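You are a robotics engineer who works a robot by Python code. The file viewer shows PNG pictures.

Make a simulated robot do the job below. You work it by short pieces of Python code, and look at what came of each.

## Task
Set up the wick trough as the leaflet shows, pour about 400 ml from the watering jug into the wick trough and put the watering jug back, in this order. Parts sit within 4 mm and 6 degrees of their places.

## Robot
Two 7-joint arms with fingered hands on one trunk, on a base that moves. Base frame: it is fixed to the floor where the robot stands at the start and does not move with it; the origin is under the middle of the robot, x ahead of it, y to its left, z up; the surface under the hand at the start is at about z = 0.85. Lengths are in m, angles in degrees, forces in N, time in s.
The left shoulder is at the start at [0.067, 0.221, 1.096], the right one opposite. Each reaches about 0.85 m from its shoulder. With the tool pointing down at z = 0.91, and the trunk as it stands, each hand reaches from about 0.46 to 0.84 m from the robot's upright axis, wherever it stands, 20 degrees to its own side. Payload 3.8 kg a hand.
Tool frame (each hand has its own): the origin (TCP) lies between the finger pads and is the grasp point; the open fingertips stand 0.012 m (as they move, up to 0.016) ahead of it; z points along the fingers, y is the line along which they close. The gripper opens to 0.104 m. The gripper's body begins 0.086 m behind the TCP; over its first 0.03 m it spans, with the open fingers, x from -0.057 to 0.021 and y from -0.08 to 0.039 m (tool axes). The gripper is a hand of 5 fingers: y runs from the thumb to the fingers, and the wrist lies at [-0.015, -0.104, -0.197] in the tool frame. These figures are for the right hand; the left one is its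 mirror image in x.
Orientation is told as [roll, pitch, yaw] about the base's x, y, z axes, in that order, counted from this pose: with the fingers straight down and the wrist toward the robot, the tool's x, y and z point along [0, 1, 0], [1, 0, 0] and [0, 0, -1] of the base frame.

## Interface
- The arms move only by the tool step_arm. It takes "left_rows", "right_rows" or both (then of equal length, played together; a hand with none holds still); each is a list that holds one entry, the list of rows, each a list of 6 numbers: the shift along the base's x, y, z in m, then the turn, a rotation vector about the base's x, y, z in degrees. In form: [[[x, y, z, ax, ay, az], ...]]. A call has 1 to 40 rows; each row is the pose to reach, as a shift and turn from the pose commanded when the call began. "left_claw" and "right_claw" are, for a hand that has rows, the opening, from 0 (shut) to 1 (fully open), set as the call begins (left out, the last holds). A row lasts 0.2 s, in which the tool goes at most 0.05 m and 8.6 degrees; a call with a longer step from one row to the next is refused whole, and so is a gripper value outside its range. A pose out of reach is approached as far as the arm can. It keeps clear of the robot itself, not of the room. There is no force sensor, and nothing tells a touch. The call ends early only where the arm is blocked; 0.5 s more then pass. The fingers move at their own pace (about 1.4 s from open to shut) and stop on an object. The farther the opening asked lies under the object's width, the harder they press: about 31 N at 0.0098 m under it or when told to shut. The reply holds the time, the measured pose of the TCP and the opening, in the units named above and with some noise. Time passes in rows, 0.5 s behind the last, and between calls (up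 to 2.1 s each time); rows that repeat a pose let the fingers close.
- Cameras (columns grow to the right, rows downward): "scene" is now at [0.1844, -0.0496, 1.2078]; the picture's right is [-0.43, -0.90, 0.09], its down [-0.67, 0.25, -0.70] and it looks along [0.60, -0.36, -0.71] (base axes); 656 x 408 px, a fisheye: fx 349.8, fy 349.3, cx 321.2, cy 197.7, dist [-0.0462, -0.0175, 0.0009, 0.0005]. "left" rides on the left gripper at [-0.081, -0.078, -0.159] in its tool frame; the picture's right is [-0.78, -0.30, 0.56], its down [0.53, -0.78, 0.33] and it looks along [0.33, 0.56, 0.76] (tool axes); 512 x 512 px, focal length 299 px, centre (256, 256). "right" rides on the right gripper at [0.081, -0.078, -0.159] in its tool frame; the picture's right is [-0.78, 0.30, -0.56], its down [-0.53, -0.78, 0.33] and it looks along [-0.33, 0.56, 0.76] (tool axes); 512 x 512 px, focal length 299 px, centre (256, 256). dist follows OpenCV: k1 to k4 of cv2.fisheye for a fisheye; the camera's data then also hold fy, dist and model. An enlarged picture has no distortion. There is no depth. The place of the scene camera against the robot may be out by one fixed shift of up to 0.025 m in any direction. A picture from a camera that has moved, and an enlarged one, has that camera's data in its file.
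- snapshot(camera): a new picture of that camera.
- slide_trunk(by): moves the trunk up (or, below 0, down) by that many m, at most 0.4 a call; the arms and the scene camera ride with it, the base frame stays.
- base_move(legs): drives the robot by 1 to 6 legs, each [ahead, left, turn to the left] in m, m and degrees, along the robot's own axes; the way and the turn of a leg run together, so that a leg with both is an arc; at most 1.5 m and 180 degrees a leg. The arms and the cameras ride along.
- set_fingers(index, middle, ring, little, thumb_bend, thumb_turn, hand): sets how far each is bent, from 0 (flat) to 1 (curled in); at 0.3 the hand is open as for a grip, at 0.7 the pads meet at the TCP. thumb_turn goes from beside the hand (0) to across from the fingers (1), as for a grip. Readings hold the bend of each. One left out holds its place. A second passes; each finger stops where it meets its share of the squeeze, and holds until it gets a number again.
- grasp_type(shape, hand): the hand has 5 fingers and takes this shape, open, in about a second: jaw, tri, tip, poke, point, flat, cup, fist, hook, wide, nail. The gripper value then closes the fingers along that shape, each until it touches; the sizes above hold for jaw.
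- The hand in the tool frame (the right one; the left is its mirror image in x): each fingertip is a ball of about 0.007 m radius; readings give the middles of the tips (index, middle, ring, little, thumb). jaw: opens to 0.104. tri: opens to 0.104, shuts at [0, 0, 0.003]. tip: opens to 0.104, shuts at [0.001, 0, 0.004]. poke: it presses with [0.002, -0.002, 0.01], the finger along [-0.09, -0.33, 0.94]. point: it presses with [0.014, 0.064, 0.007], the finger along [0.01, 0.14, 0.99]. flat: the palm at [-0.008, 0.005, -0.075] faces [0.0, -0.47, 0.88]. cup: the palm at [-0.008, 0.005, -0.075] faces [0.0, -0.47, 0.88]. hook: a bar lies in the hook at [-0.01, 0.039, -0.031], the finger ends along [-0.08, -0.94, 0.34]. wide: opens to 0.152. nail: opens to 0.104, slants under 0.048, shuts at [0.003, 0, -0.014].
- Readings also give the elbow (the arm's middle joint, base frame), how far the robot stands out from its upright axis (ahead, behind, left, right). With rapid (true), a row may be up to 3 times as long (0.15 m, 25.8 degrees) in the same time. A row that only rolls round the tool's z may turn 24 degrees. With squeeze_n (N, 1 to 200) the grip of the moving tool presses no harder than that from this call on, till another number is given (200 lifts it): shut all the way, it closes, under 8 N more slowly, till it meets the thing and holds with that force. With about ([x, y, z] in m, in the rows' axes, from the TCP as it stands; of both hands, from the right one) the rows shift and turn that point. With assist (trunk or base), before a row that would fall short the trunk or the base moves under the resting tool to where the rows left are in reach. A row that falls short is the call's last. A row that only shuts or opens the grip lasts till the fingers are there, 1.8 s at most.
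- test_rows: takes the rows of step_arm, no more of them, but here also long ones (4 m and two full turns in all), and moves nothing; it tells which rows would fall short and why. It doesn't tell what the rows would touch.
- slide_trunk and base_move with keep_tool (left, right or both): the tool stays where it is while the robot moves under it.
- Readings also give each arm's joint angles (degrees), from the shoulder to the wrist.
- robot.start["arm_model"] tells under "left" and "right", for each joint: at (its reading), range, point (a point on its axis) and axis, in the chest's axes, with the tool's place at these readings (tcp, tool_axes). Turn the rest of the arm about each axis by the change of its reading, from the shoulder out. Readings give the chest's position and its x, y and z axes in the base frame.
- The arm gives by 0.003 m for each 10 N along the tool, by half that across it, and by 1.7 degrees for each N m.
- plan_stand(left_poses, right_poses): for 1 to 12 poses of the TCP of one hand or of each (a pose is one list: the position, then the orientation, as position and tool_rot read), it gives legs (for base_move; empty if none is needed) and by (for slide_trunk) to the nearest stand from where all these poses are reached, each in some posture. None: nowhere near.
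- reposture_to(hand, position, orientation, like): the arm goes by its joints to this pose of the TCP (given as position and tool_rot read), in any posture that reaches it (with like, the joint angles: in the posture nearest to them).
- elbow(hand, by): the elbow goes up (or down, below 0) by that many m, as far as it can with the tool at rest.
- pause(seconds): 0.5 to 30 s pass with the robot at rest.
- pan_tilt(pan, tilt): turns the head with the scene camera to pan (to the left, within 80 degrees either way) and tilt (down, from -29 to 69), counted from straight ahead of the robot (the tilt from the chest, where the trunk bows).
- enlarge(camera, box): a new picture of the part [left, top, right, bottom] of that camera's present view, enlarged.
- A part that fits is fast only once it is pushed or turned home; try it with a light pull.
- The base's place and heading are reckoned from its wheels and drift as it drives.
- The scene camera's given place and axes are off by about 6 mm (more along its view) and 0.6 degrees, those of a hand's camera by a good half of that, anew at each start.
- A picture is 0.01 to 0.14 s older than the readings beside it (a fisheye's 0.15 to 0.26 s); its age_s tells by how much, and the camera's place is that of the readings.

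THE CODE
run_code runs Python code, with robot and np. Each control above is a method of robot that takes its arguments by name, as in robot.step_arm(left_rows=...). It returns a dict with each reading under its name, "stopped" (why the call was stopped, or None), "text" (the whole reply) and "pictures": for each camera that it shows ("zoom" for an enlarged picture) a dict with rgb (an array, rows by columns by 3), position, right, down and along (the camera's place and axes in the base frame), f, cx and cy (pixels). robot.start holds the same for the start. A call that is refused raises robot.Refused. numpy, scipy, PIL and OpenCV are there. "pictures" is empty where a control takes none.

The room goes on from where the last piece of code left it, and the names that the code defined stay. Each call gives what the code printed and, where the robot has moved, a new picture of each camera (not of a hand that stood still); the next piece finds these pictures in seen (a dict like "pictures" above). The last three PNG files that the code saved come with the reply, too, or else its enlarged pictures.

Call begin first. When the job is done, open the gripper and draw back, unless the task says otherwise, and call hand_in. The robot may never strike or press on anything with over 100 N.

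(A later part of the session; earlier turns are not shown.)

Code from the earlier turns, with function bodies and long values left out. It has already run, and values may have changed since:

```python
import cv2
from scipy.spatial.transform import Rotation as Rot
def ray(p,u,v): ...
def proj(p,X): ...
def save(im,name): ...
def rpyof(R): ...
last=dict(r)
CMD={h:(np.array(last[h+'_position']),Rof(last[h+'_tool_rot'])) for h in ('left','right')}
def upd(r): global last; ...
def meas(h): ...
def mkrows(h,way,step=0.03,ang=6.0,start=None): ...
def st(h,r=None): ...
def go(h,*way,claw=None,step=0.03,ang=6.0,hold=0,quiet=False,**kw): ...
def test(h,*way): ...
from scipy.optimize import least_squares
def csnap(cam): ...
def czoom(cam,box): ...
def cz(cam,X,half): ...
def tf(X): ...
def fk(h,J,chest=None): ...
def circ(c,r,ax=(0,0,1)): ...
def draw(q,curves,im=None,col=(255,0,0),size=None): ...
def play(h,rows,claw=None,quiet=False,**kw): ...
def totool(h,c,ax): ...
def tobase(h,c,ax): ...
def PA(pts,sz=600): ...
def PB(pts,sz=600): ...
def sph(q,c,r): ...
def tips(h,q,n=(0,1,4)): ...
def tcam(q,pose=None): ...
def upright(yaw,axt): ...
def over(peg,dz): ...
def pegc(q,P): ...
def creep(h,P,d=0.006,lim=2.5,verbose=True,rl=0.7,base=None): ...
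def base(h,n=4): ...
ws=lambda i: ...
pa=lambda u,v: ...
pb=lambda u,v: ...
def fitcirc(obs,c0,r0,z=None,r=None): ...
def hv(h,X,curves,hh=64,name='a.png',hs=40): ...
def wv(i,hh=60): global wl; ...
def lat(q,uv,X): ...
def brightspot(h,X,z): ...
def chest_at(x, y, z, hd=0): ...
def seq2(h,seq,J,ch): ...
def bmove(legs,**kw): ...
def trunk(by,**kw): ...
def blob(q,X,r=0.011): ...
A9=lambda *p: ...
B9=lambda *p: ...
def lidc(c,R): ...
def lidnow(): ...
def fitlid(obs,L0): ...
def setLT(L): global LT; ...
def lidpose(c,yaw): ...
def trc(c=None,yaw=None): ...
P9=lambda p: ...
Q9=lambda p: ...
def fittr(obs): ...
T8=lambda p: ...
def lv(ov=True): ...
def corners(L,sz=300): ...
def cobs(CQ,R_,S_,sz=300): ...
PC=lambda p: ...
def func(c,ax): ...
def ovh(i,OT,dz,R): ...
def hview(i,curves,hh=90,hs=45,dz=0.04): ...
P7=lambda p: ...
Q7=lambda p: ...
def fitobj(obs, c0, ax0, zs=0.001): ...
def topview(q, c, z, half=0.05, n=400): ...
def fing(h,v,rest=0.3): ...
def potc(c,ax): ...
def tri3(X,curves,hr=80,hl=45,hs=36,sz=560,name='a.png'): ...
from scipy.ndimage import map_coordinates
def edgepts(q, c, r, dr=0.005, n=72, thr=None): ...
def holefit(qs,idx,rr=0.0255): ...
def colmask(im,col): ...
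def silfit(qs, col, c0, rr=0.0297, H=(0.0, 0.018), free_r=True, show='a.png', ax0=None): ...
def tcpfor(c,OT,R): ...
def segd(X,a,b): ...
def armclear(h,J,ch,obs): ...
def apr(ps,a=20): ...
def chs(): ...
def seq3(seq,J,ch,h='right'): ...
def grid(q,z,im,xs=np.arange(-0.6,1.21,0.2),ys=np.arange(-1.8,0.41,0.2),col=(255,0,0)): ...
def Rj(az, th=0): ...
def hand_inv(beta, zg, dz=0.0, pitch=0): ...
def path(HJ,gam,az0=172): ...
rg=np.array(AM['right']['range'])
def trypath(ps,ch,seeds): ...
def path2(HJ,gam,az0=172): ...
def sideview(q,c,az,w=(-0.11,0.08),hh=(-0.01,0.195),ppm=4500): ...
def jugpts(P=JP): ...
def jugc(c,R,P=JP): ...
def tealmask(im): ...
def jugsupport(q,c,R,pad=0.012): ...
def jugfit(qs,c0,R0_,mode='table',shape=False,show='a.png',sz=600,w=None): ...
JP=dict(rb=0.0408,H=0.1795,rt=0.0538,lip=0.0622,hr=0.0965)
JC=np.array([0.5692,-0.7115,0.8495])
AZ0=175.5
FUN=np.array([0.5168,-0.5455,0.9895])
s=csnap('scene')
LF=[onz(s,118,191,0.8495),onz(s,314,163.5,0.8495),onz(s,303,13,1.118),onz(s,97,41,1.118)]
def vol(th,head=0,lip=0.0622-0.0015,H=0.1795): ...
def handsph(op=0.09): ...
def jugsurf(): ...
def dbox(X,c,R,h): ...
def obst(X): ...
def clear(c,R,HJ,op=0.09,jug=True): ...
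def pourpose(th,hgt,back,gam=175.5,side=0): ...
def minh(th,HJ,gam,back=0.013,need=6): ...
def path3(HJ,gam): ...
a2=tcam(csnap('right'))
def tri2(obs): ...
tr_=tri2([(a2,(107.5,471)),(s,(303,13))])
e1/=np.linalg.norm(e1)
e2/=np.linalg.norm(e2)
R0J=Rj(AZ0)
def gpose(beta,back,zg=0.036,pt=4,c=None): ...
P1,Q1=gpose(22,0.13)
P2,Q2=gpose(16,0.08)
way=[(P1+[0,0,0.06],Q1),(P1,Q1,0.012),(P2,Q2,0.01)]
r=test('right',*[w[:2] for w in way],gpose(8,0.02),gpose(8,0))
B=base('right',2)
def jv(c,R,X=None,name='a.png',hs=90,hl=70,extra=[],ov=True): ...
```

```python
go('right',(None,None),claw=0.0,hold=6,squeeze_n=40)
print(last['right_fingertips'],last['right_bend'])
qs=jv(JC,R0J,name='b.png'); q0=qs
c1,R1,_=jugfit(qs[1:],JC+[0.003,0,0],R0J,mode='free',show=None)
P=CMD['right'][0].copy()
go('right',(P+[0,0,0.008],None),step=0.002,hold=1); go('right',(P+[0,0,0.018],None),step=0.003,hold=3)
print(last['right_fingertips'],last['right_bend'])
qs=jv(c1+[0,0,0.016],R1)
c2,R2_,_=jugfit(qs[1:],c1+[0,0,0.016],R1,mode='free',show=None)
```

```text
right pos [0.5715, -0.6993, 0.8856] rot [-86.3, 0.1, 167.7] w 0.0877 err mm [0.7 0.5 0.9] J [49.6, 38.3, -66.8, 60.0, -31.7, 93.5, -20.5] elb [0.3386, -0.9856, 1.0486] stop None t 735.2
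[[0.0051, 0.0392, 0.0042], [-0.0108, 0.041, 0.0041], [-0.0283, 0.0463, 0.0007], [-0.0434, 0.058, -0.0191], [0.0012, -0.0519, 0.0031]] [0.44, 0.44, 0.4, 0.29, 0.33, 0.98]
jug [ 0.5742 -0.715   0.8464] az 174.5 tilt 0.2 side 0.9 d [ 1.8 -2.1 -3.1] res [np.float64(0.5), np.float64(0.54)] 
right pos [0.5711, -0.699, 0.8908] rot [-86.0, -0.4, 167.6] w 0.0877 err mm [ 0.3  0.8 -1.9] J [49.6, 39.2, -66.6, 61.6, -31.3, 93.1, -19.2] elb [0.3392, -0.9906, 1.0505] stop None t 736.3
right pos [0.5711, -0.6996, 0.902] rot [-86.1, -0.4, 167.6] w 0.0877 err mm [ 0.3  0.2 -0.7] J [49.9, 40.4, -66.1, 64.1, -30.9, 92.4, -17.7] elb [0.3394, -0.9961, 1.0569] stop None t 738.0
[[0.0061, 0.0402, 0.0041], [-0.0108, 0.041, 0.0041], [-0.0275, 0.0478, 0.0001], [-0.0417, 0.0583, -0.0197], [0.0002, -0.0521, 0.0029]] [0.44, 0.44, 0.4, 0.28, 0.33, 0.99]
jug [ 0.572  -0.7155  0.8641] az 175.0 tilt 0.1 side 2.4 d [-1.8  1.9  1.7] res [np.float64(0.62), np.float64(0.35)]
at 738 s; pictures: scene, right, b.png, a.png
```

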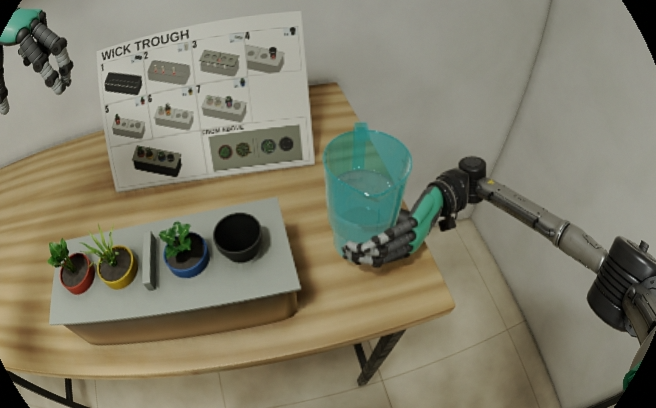

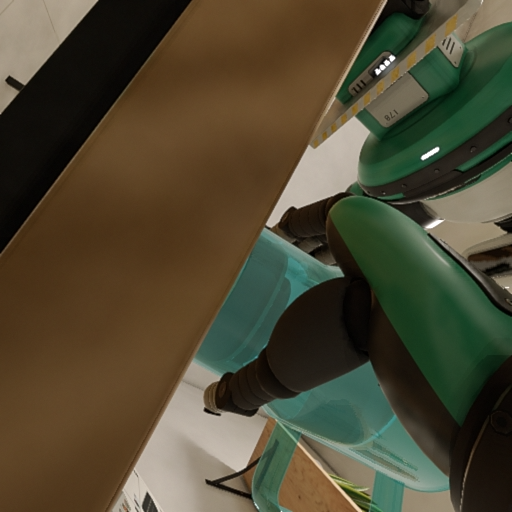

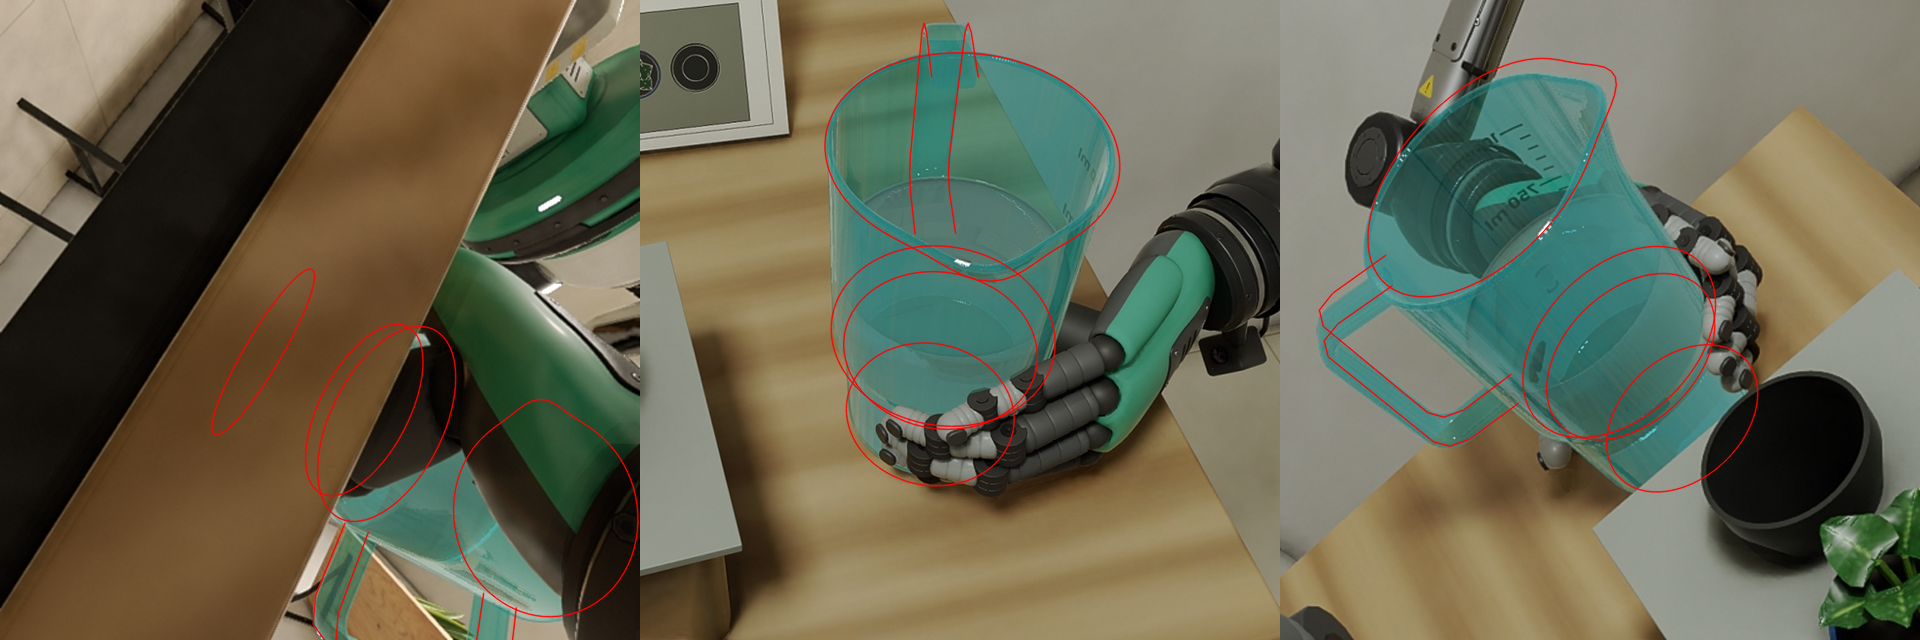

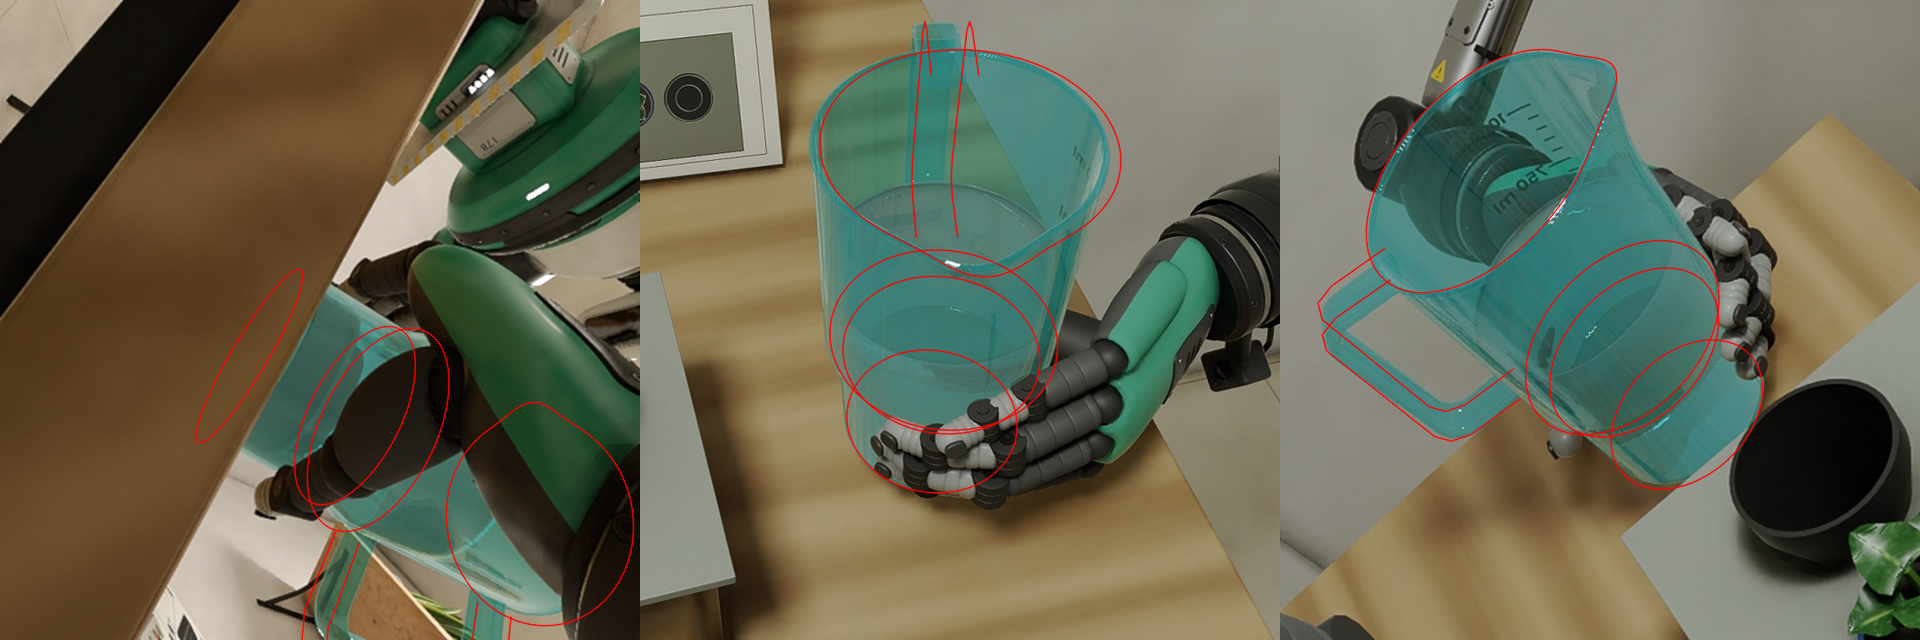

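```python
def rz(): return czoom('right',[180,220,470,510])['rgb']
z0=rz(); sA=cz('scene',JC+[0,0,0.19],45)['rgb']
upd(robot.pause(seconds=8)); z1=rz(); sB=cz('scene',JC+[0,0,0.19],45)['rgb']
def anag(a,b):
    ga,gb=[cv2.cvtColor(x,cv2.COLOR_RGB2GRAY) for x in (a,b)]; return np.dstack([ga,gb,gb])
save(np.hstack([cv2.resize(x,(640,640)) for x in (z1,anag(z0,z1),anag(sA,sB))]),'a.png'); st('right'); print(last['right_fingertips'])
```

```text
right pos [0.5711, -0.6995, 0.902] rot [-86.1, -0.4, 167.6] w 0.088 err mm [ 0.3  0.3 -0.7] J [49.9, 40.4, -66.1, 64.1, -30.9, 92.4, -17.7] elb [0.3411, -0.9995, 1.0564] stop None t 746.0
[[0.0069, 0.0401, 0.004], [-0.0097, 0.0413, 0.0047], [-0.0259, 0.0466, 0.0009], [-0.0421, 0.059, -0.0212], [0.0009, -0.05, 0.0023]]
at 746 s; pictures: scene, a.png
```

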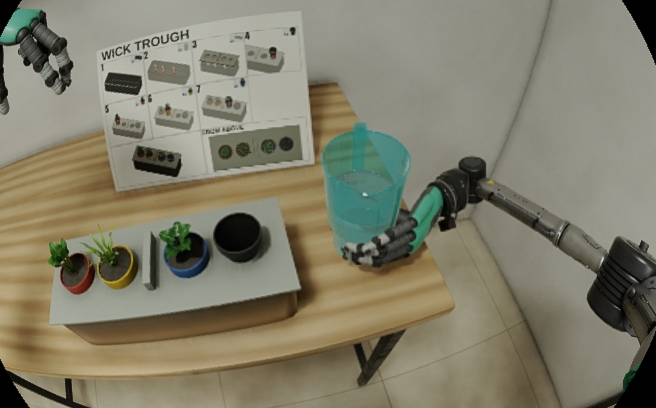

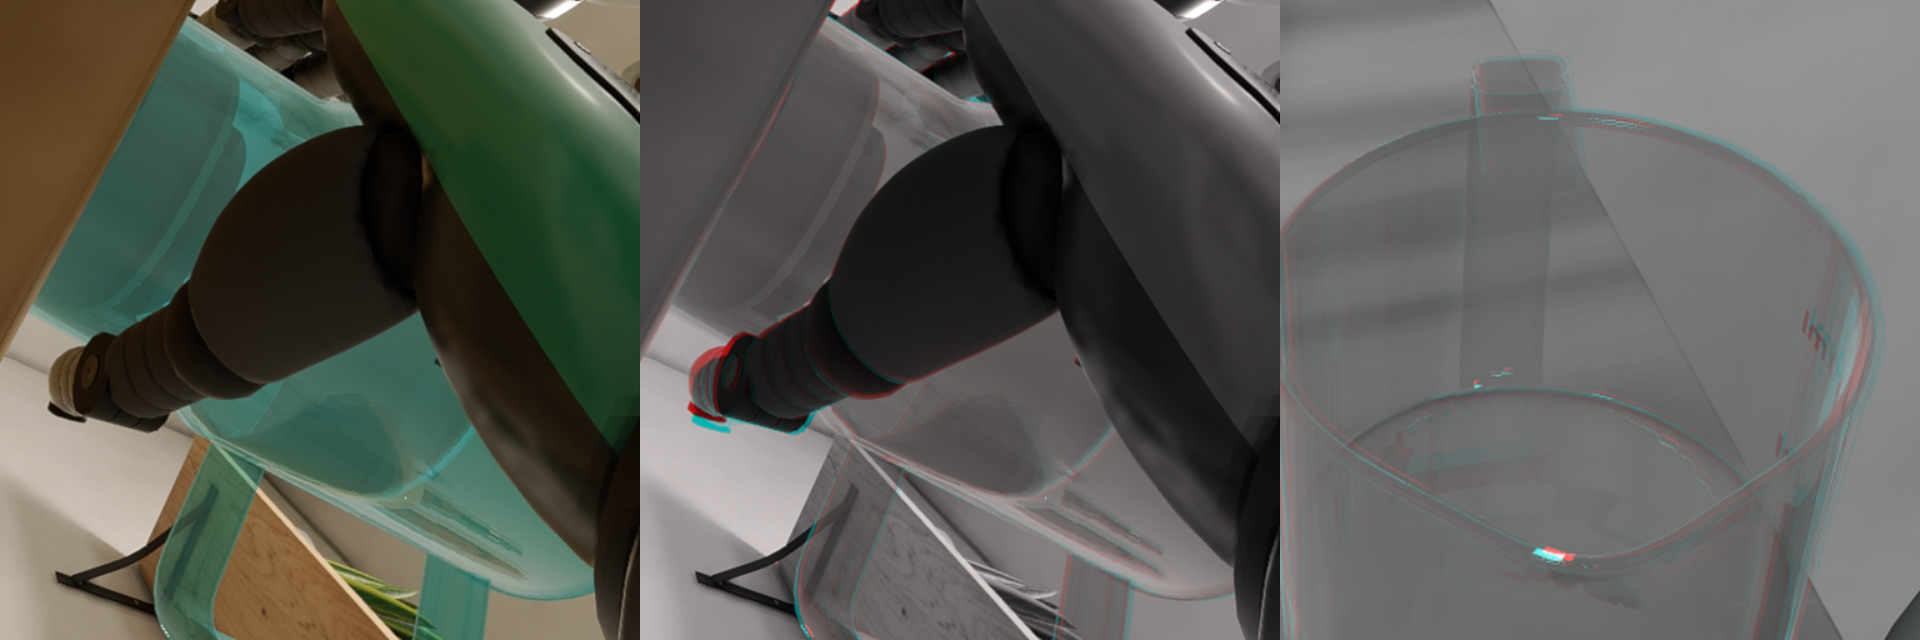

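```python
upd(robot.pause(seconds=6)); z2=rz(); print(last['right_fingertips'])
cJ=c2+[0,0,0.0025]; RJ=R2_
P,Q=CMD['right']; HJ=(RJ.T@(P-cJ),RJ.T@Q)
print('tool in jug',HJ[0].round(4),rpyof(Rj(AZ0)@HJ[1]).round(1))
def jpose(c,R): return c+R@HJ[0],R@HJ[1]
def jnow(): P,Q=CMD['right']; R=Q@HJ[1].T; return P-R@HJ[0],R
def jp_piv(X,R,piv=np.array([0,0,0.06])): return jpose(np.array(X)-R@piv,R)
X0=cJ+[0,0,0.06]
way=[jp_piv(X0+[0,0,0.025],Rj(175,0)),jp_piv(X0+[0,0,0.04],Rj(175,15)),jp_piv(X0+[0,0,0.045],Rj(175,30))]
for P_,Q_ in way: R_=Q_@HJ[1].T; print(clear(P_-R_@HJ[0],R_,HJ))
r=test('right',*way)
if 'every row' in r['text']:
    go('right',*way,step=0.004,ang=1.5,hold=5)
    z3=rz(); print(last['right_fingertips'])
    save(np.hstack([cv2.resize(x,(640,640)) for x in (anag(z1,z2),z3,anag(z2,z3))]),'b.png')
    qs=jv(*jnow())
```

```text
[[0.0062, 0.0412, 0.0034], [-0.0103, 0.041, 0.0058], [-0.0274, 0.0467, 0.0014], [-0.0424, 0.0564, -0.0203], [0.0009, -0.05, 0.0023]]
tool in jug [ 0.0025 -0.014   0.0366] [-88.3  -0.4 168. ]
{'table': (39, 'cam')}
{'table': (49, 'jug')}
{'table': (50, 'jug')}
every row is in reach
right fingertips at the last pose, as now bent (base frame): [[0.552, -0.69, 0.925], [0.544, -0.688, 0.94], [0.53, -0.69, 0.951], [0.51, -0.707, 0.959], [0.627, -0.709, 0.974]]
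right pos [0.5837, -0.7028, 0.9501] rot [-92.4, 28.9, 166.6] w 0.0781 err mm [ 1.  -0.4 -0. ] J [50.6, 48.4, -60.6, 79.3, -40.4, 82.7, -33.9] elb [0.3213, -1.0305, 1.0791] stop None t 758.5
[[0.0062, 0.0412, 0.0034], [-0.0098, 0.0415, 0.0046], [-0.0264, 0.0472, 0.0003], [-0.0433, 0.0572, -0.0185], [0.0011, -0.0501, 0.0038]]
at 759 s; pictures: scene, right, b.png, a.png
```

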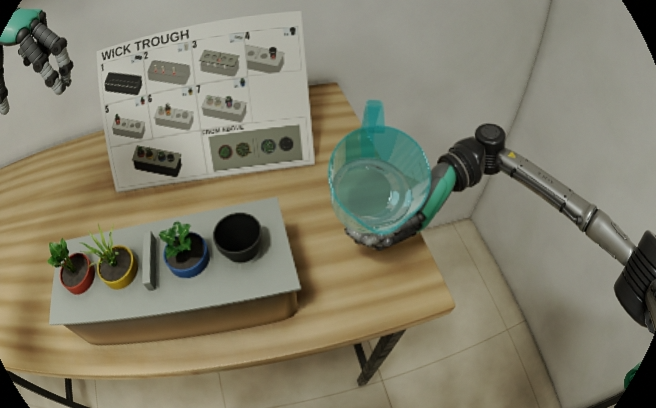

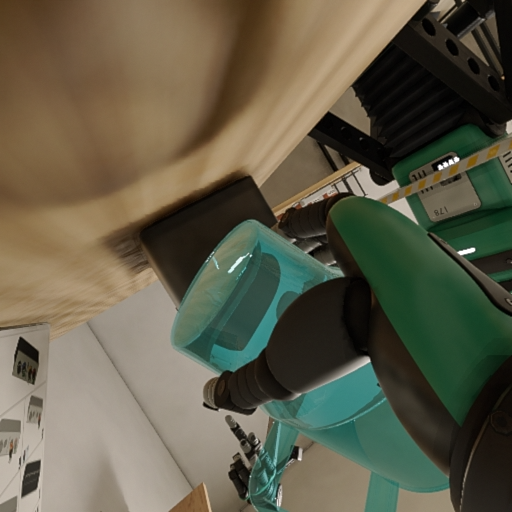

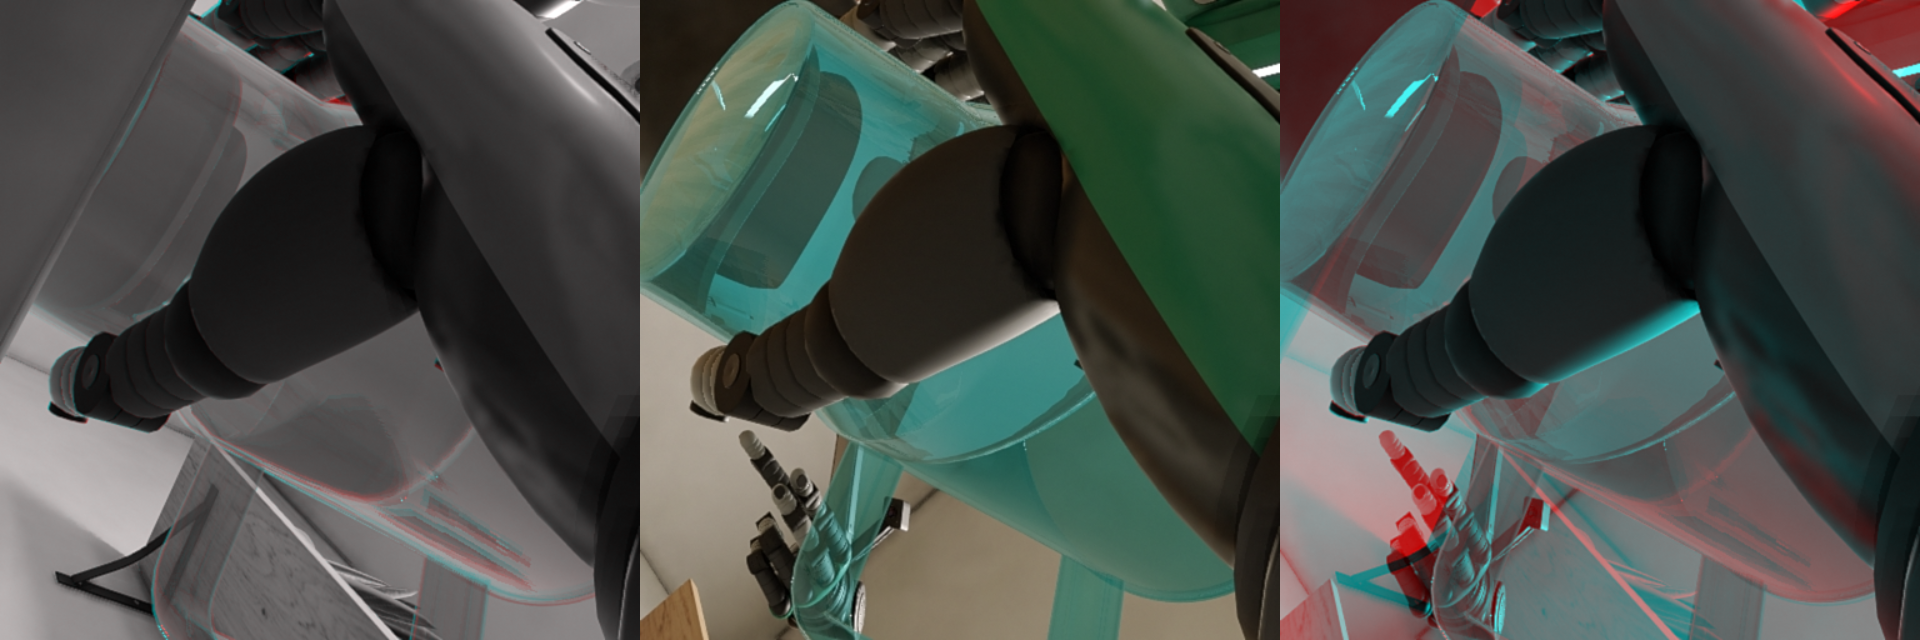

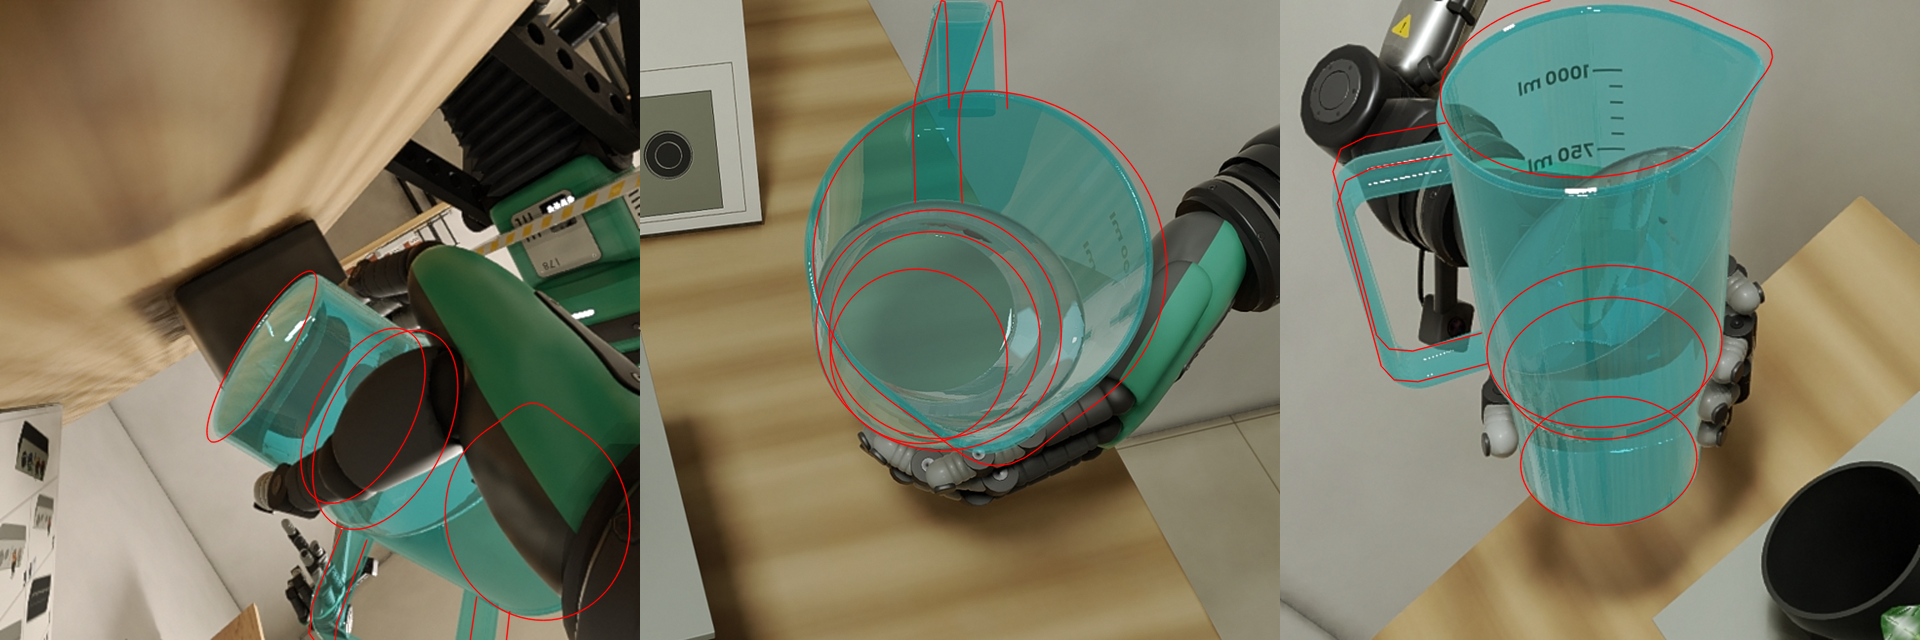

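```python
c,R=jnow()
qs=[cz('scene',c+R@[0,0,0.11],80),tcam(cz('left',c+R@[0,0,0.1],78)),tcam(csnap('right'))]
c3,R3_,_=jugfit(qs,c,R,mode='free',show=None,w=[1,1,0.5])
def handsph(op=None):
    S=[]
    for x,dz,d in [(0.007,0,-0.011),(-0.010,0,-0.011),(-0.027,-0.003,-0.005),(-0.043,-0.022,0.005)]:
        ch=np.array([[0.033,-0.082+dz*.35,.011],[0.056+.5*d+dz*.3,-0.040+dz*.65,.010],[0.059+.8*d+dz*.25,-0.015+dz*.95,.009],[0.052+d,0.004+dz,.0075]])
        for i in range(3):
            for f in (0,.33,.66,1): y,z,r=ch[i]*(1-f)+ch[i+1]*f; S.append(([x,y,z],r,'fing'))
    for y,z,r in [(-0.05,0.003,.008),(-0.058,-0.022,.01),(-0.056,-0.05,.012),(-0.045,-0.08,.018)]: S.append(([0,y,z],r,'thumb'))
    for x in (0.003,-0.018,-0.038):
        for y,z in [(0.018,-0.093),(-0.01,-0.105),(-0.04,-0.118)]: S.append(([x,y,z],0.02,'palm'))
    S+= [([-0.015,-0.06,-0.138],0.036,'wr'),([-0.015,-0.085,-0.17],0.04,'wr'),([-0.015,-0.104,-0.197],0.048,'wr'),([0.085,-0.084,-0.168],0.026,'cam'),([0.045,-0.09,-0.175],0.012,'cam')]
    return np.array([s[0] for s in S]),np.array([s[1] for s in S]),[s[2] for s in S]
def handc(q):
    S,r,nm=handsph(); P,Q=CMD['right']; out=[]
    for i,(s_,rr) in enumerate(zip(S,r)):
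        if nm[i]=='fing' and i%4 not in (0,3): continue
        X=P+Q@s_; d=X-q['position']; out.append(circ(X,rr,d/np.linalg.norm(d)))
    return out
ims=[]
for q in qs[:2]:
    im=cv2.resize(q['rgb'],(900,900),interpolation=cv2.INTER_CUBIC); draw(q,jugc(c3,R3_),im); draw(q,handc(q),im,(255,255,0)); ims.append(im)
save(np.hstack(ims),'a.png')
```

```text
jug [ 0.6018 -0.7202  0.9163] az 175.9 tilt 29.0 side 2.4 d [ 1.3  0.3 -2.7] res [np.float64(4.7), np.float64(0.22), np.float64(3.76)]
at 759 s; pictures: a.png
```

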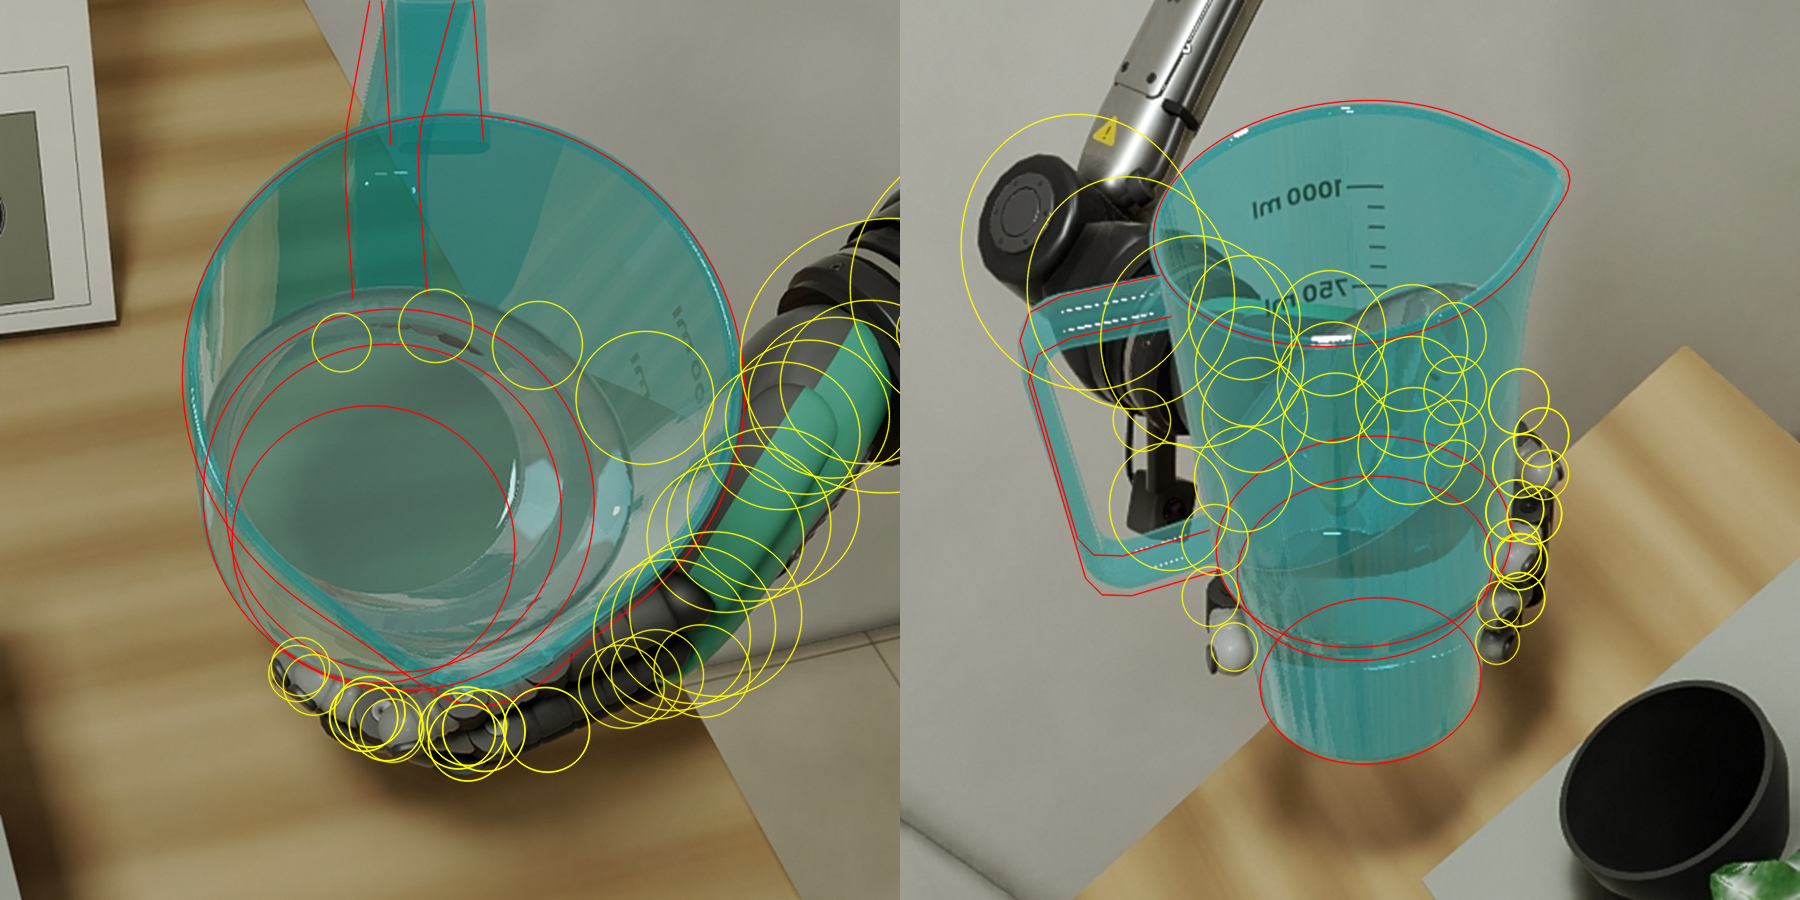

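```python
JP['lip']=0.061; LIP=np.array([0.061,0,0.1795])
P,Q=CMD['right']; HJ=(R3_.T@(P-c3),R3_.T@Q); print(HJ[0].round(4))
def pp(th,hg,bk,gam,side=0): return jpose(*pourpose(th,hg,bk,gam,side))
for gam in (190,185,175,140,130,120):
    print(gam,[minh(th,HJ,gam,need=7) for th in (49,55,61,67)],[clear(*pourpose(th,hg,0.013,gam),HJ) for th,hg in [(48,0.02),(60,0.016)]])
for gam in (186,128):
    way=[jp_piv(X0+[0.02,0.02,0.11],Rj((175+gam)/2,30)),pp(30,0.08,0.06,gam),pp(40,0.04,0.03,gam),pp(48,0.02,0.013,gam),pp(58,0.016,0.013,gam),pp(70,0.015,0.012,gam)]
    r=test('right',*way); seq3(way,np.array(last['right_joint angles']),chs())
```

```text
[ 0.001 -0.015  0.04 ]
190 [46, 30, 12, 10] [{'lid': (3, 'fing'), 'trough': (6, 'fing'), 'leaf': (-5, 'cam'), 'fun': (11, 'jug'), 'blue': (28, 'jug')}, {'lid': (13, 'fing'), 'trough': (19, 'fing'), 'leaf': (9, 'cam'), 'fun': (12, 'jug'), 'blue': (25, 'jug')}]
185 [44, 26, 12, 10] [{'lid': (1, 'fing'), 'trough': (4, 'fing'), 'leaf': (18, 'cam'), 'fun': (11, 'jug'), 'blue': (31, 'jug')}, {'lid': (11, 'fing'), 'trough': (17, 'fing'), 'leaf': (30, 'cam'), 'fun': (12, 'jug'), 'blue': (28, 'jug')}]
175 [46, 36, 22, 10] [{'lid': (-6, 'fing'), 'trough': (-3, 'fing'), 'fun': (11, 'jug'), 'blue': (37, 'jug')}, {'lid': (3, 'fing'), 'trough': (9, 'fing'), 'fun': (12, 'jug'), 'blue': (34, 'jug')}]
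140 [48, 34, 22, 10] [{'lid': (-2, 'fing'), 'trough': (-1, 'fing'), 'fun': (11, 'jug')}, {'lid': (2, 'fing'), 'trough': (9, 'fing'), 'fun': (12, 'jug')}]
130 [38, 14, 12, 10] [{'lid': (4, 'fing'), 'trough': (8, 'fing'), 'fun': (11, 'jug')}, {'lid': (13, 'fing'), 'trough': (19, 'fing'), 'fun': (12, 'jug')}]
120 [16, 14, 12, 10] [{'lid': (11, 'fing'), 'trough': (16, 'fing'), 'fun': (11, 'jug')}, {'lid': (21, 'fing'), 'trough': (27, 'fing'), 'fun': (12, 'jug')}]
right hand would fall short: row 6, 7, 8 (row 6: the arm is stretched; short by 0.035 m and 1.0 degrees; another posture of the arm reaches the last pose; with assist the robot looks for a place from which the rows are in reach)
right fingertips at the last pose, as now bent (base frame): [[0.669, -0.503, 0.974], [0.654, -0.504, 0.979], [0.637, -0.509, 0.979], [0.619, -0.529, 0.972], [0.697, -0.516, 1.06]]
   [ 0.601 -0.68   1.019] [-96.  30. 170.] [ 58.  44. -59.  77. -39.  88. -29.] 0 27.2 {'red': 0.448, 'fun': 0.2, 'jug': -0.01, 'yel': 0.365}
   [ 0.696 -0.512  0.979] [-96.  30. 175.] [ 77.  -4. -88.  11. -24.  96. -47.] 16.1 9.0 {'red': 0.33, 'fun': 0.126, 'jug': -0.024, 'yel': 0.254}
   [ 0.68  -0.513  0.961] [-98.  40. 174.] [ 76.  -4. -88.  11. -27.  95. -57.] 3.0 9.1 {'red': 0.327, 'fun': 0.119, 'jug': -0.017, 'yel': 0.252}
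   [ 0.671 -0.514  0.961] [-100.   47.  172.] [ 75.   8. -88.  34. -29.  82. -59.] 0 30.9 {'red': 0.323, 'fun': 0.112, 'jug': -0.004, 'yel': 0.247}
   [ 0.677 -0.514  0.982] [-105.   57.  168.] [ 77.  13. -88.  44. -32.  75. -63.] 0 35.8 {'red': 0.324, 'fun': 0.116, 'jug': 0.015, 'yel': 0.247}
   [ 0.678 -0.513  1.013] [-115.   68.  160.] [ 79.  19. -86.  56. -35.  67. -67.] 0 42.1 {'red': 0.323, 'fun': 0.12, 'jug': 0.032, 'yel': 0.246}
every row is in reach
right fingertips at the last pose, as now bent (base frame): [[0.633, -0.652, 0.974], [0.625, -0.64, 0.979], [0.612, -0.628, 0.979], [0.585, -0.623, 0.972], [0.638, -0.682, 1.06]]
   [ 0.607 -0.687  1.019] [-96.  30. 141.] [ 45.  62. -55. 105. -37.  49. -21.] 0 39.2 {'red': 0.433, 'fun': 0.184, 'jug': -0.02, 'yel': 0.349}
   [ 0.64  -0.679  0.979] [-96.  30. 117.] [ 43.  61. -64. 112. -45.  15. -14.] 0 31.6 {'red': 0.396, 'fun': 0.141, 'jug': -0.063, 'yel': 0.313}
   [ 0.631 -0.667  0.961] [-98.  40. 116.] [ 55.  62. -81. 115. -54.   5. -12.] 0 29.2 {'red': 0.379, 'fun': 0.123, 'jug': -0.068, 'yel': 0.296}
   [ 0.625 -0.66   0.961] [-100.   47.  114.] [  77.   61. -105.  117.  -47.   -5.  -19.] 0 26.5 {'red': 0.369, 'fun': 0.112, 'jug': -0.069, 'yel': 0.286}
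   [ 0.629 -0.665  0.982] [-105.   57.  110.] [  98.   58. -125.  121.  -35.  -12.  -31.] 0 22.4 {'red': 0.371, 'fun': 0.117, 'jug': -0.072, 'yel': 0.287}
   [ 0.629 -0.665  1.013] [-115.   68.  102.] [ 108.   57. -130.  126.  -10.  -18.  -60.] 0 17.2 {'red': 0.368, 'fun': 0.12, 'jug': -0.059, 'yel': 0.285}
at 759 s; pictures: scene
```

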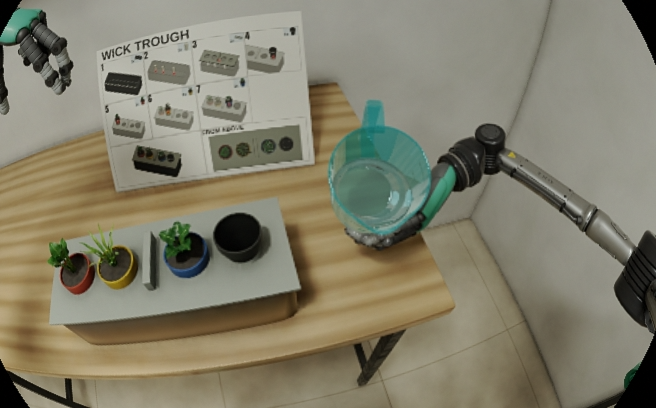

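```python
def ik_sw(P,R,J0,ch,dz):
    # elbow held dz under the shoulder
    def f(J):
        p,Q,pts=fk('right',J,ch); return np.r_[(p-P)*1000,Rot.from_matrix(Q@R.T).as_rotvec(degrees=True)*3,(pts[3][2]-(ch[0][2]-dz))*30,0.002*(J-J0)]
    s=least_squares(f,np.clip(J0,rg[:,0]+.01,rg[:,1]-.01),bounds=(rg[:,0],rg[:,1]),max_nfev=80); return s.x,round(np.linalg.norm(s.fun[:6]),1)
J00=np.array(last['right_joint angles'])
for bx,by,hd,z in [(0.128,-0.603,0,1.21),(0.09,-0.48,0,1.21),(0.06,-0.45,0,1.18),(0.09,-0.40,0,1.18)]:
    ch=chest_at(bx,by,z,hd); print((bx,by,hd,z))
    for dz in (0.04,0.12):
        J=J00; out=[]
        for P_,Q_ in [jp_piv(X0+[0,0,0.1],Rj(145,20)),jp_piv(X0+[0,0,0.11],Rj(130,30)),pp(30,0.08,0.06,118),pp(40,0.04,0.03,118),pp(48,0.02,0.013,118),pp(58,0.016,0.013,118),pp(70,0.015,0.012,118)]:
            J,e=ik_sw(P_,Q_,J,ch,dz); out.append((J[3:].round().astype(int).tolist(),float(e)))
        print('   ',dz,out)
```

```text
(0.128, -0.603, 0, 1.21)
    0.04 [([112, -4, 40, -40], 0.0), ([126, -9, 15, -41], 0.0), ([125, -75, -13, 27], 0.0), ([126, -49, -18, -7], 0.0), ([128, -33, -22, -30], 0.0), ([131, -11, -25, -59], 0.0), ([136, 6, -34, -83], 0.0)]
    0.12 [([112, -34, 45, -17], 0.0), ([126, -58, 25, -1], 0.0), ([125, -118, 5, 57], 0.0), ([126, -164, 11, 94], 0.0), ([128, -164, 18, 85], 0.1), ([131, -164, 26, 80], 0.0), ([136, -161, 37, 69], 0.0)]
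(0.09, -0.48, 0, 1.21)
    0.04 [([93, -6, 62, -38], 0.0), ([109, -12, 39, -38], 0.0), ([111, 12, 21, -61], 0.0), ([114, 20, 13, -79], 0.0), ([117, 23, 7, -90], 0.0), ([121, -85, 4, 11], 0.0), ([126, -129, 13, 46], 0.0)]
    0.12 [([93, -31, 67, -21], 0.0), ([109, -42, 46, -17], 0.0), ([111, -41, 25, -19], 0.0), ([114, -53, 19, -17], 0.0), ([117, -73, 16, -5], 0.0), ([121, -96, 20, 10], 0.0), ([126, -115, 27, 21], 0.0)]
(0.06, -0.45, 0, 1.18)
    0.04 [([86, -8, 68, -32], 0.0), ([103, -16, 45, -31], 0.0), ([107, -3, 25, -43], 0.0), ([111, -7, 18, -50], 0.0), ([114, -20, 12, -44], 0.0), ([117, -60, 12, -12], 0.0), ([122, -97, 17, 16], 0.0)]
    0.12 [([86, -33, 74, -16], 0.0), ([103, -42, 53, -13], 0.0), ([107, -44, 32, -12], 0.0), ([111, -55, 27, -12], 0.0), ([114, -69, 24, -6], 0.0), ([117, -85, 27, 3], 0.0), ([122, -102, 33, 10], 0.0)]
(0.09, -0.4, 0, 1.18)
    0.04 [([85, -10, 76, -33], 0.0), ([102, -13, 53, -35], 0.0), ([107, 4, 33, -50], 0.0), ([111, 1, 26, -58], 0.0), ([115, -9, 20, -56], 0.0), ([118, -41, 18, -34], 0.0), ([123, -73, 20, -11], 0.0)]
    0.12 [([85, -33, 81, -17], 0.0), ([102, -40, 61, -16], 0.0), ([107, -41, 40, -17], 0.0), ([111, -49, 35, -20], 0.0), ([115, -59, 32, -18], 0.0), ([118, -73, 33, -12], 0.0), ([123, -88, 36, -6], 0.0)]
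at 759 s; pictures: none, as the robot has not moved
```

```python
def chk(way,step=0.02,ang=5):
    worst={}
    for P_,Q_ in mkrows('right',way,step,ang):
        R_=Q_@HJ[1].T
        for k,v in clear(P_-R_@HJ[0],R_,HJ).items():
            if k not in worst or v[0]<worst[k][0]: worst[k]=v
    return worst
way=[jp_piv(X0+[0,0,0.07],Rj(170,20)),jp_piv(X0+[0.005,-0.005,0.08],Rj(135,12))]
print(chk(way)); r=test('right',*way)
if 'every row' in r['text']:
    go('right',*way,step=0.006,ang=2,hold=3)
    z4=rz(); print(meas('right')[0])
    r=bmove([[-0.038,0.20,0]],keep_tool='right'); st('right'); st('left')
    upd(robot.pan_tilt(pan=-28,tilt=42))
    z5=rz(); save(np.hstack([cv2.resize(x,(640,640)) for x in (anag(z3,z4),anag(z4,z5))]),'b.png')
```

```text
{}
every row is in reach
right fingertips at the last pose, as now bent (base frame): [[0.571, -0.678, 0.973], [0.57, -0.675, 0.988], [0.561, -0.67, 1.003], [0.536, -0.671, 1.017], [0.622, -0.75, 0.996]]
right pos [0.5898, -0.7104, 0.9863] rot [-92.1, 11.8, 125.7] w 0.0786 err mm [-0.1  1.7 -0.6] J [29.7, 69.0, -51.3, 114.0, -17.3, 32.3, -26.7] elb [0.229, -1.093, 1.1086] stop None t 764.0
[ 0.5898 -0.7104  0.9863]
[ 0.1282 -0.6033 -0.4   ] -> [0.0881, -0.397, 0.1] None [0.544, 0.384, 0.547, 0.558]
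right pos [0.5904, -0.7031, 0.9875] rot [-92.1, 12.0, 125.5] w 0.0789 err mm [-0.6 -0.7  0.5] J [28.0, 75.4, -43.5, 85.0, -9.6, 66.3, -30.2] elb [0.1808, -0.8986, 1.1332] stop None t 769.1
left pos [0.5295, -0.1014, 1.1987] rot [-0.3, -0.1, -85.2] w 0.0964 err mm [ 1.   0.4 -0.3] J [94.9, 66.8, -59.2, 88.4, 122.5, -100.7, -51.3] elb [0.2619, 0.0766, 1.2266] stop None t 769.1
at 770 s; pictures: scene, right, left, b.png
```

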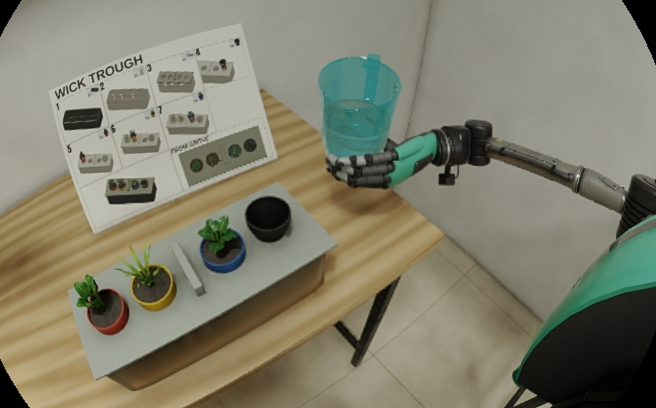

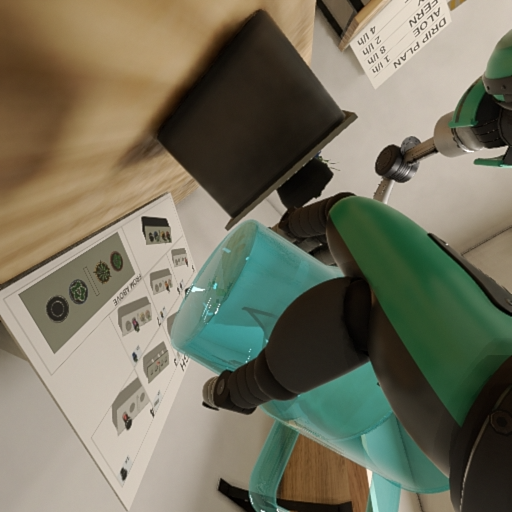

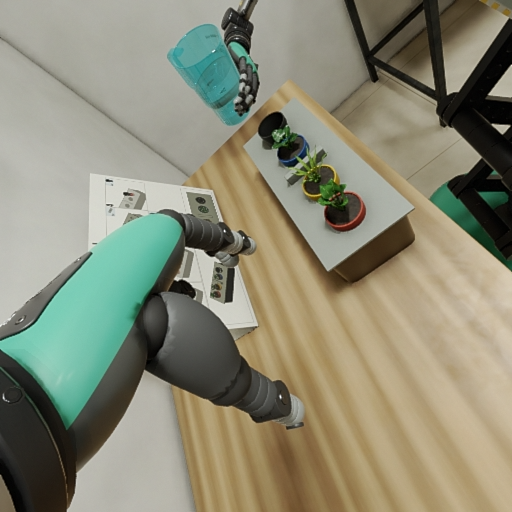

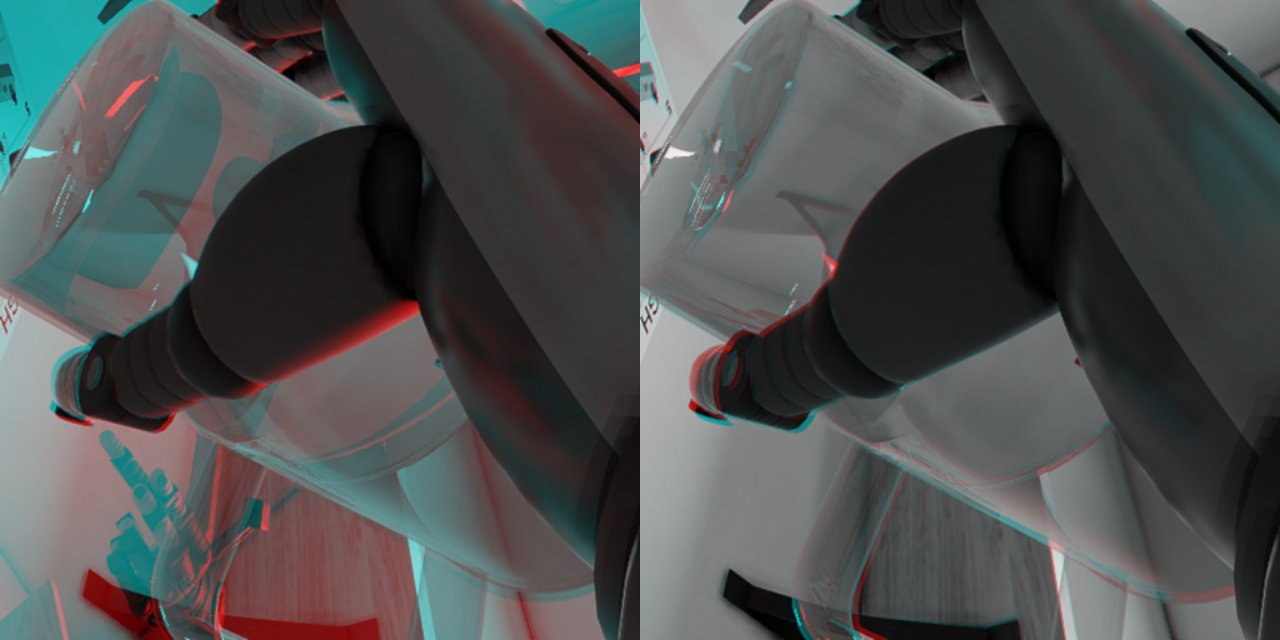

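```python
wl=[((0.63,-0.32,1.11),[0,0,-88])]
r=test('left',*wl)
if 'every row' in r['text']: go('left',*wl,step=0.02,hold=3)
def funfit(qs,show='a.png',z=0.9895):
    # outer top edge of the dark funnel against the light lid: support fit on the far half
    out=[]
    ims=[]
    for q in qs:
        g=cv2.GaussianBlur(q['rgb'],(0,0),0.7).max(2); pts=[]
        v=FUN-q['position']; a0=np.arctan2(v[1],v[0])
        for a in a0+np.radians(np.arange(-85,86,5)):
            rr=np.linspace(0.02,0.04,101); X=np.c_[FUN[0]+rr*np.cos(a),FUN[1]+rr*np.sin(a),z+0*rr]; uv=proj(q,X)-.5
            val=map_coordinates(g.astype(float),uv[:,::-1].T,order=1); t=(val[-10:].mean()+62)/2
            if val[-10:].mean()<95: continue
            k=np.where(val<t)[0]
            if len(k) and k[-1]<95: pts.append(X[k[-1]])
        pts=np.array(pts); s=least_squares(lambda x:np.hypot(*(pts[:,:2]-x).T)-0.0298,FUN[:2],loss='soft_l1',f_scale=0.0003)
        print(q['cam'],len(pts),s.x.round(4),(np.median(abs(s.fun))*1000).round(2)); out.append(s.x)
        ims.append(draw(q,[circ(np.r_[s.x,z],0.0298)],cv2.resize(q['rgb'],(600,600),interpolation=cv2.INTER_CUBIC)))
    if show: save(np.hstack(ims),show)
    return out
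F=[cz('scene',FUN,42),tcam(cz('left',FUN,50))]; fo=funfit(F,'b.png')
c,R=jnow()
qs=[cz('scene',c+R@[0,0,0.1],75),tcam(cz('left',c+R@[0,0,0.1],95)),tcam(csnap('right'))]
c4,R4,_=jugfit(qs,c,R,mode='free',w=[1,1,0.3],sz=640)
```

```text
every row is in reach
left fingertips at the last pose, as now bent (base frame): [[0.623, -0.376, 1.105], [0.64, -0.376, 1.105], [0.654, -0.312, 1.165], [0.665, -0.311, 1.172], [0.628, -0.262, 1.108]]
left pos [0.6306, -0.3189, 1.1099] rot [0.2, 0.0, -87.9] w 0.0964 err mm [ 0.6  1.1 -0.1] J [90.5, 34.2, -67.7, 75.6, 108.5, -82.7, -45.8] elb [0.3765, -0.0375, 1.2102] stop None t 773.6
scene 35 [ 0.5149 -0.5438] 0.06
left 35 [ 0.5146 -0.5435] 0.05
jug [ 0.5849 -0.714   0.9498] az 133.5 tilt 11.3 side -1.7 d [-3.   3.4  2. ] res [np.float64(0.86), np.float64(2.32), np.float64(2.34)]
at 774 s; pictures: scene, left, b.png, a.png
```

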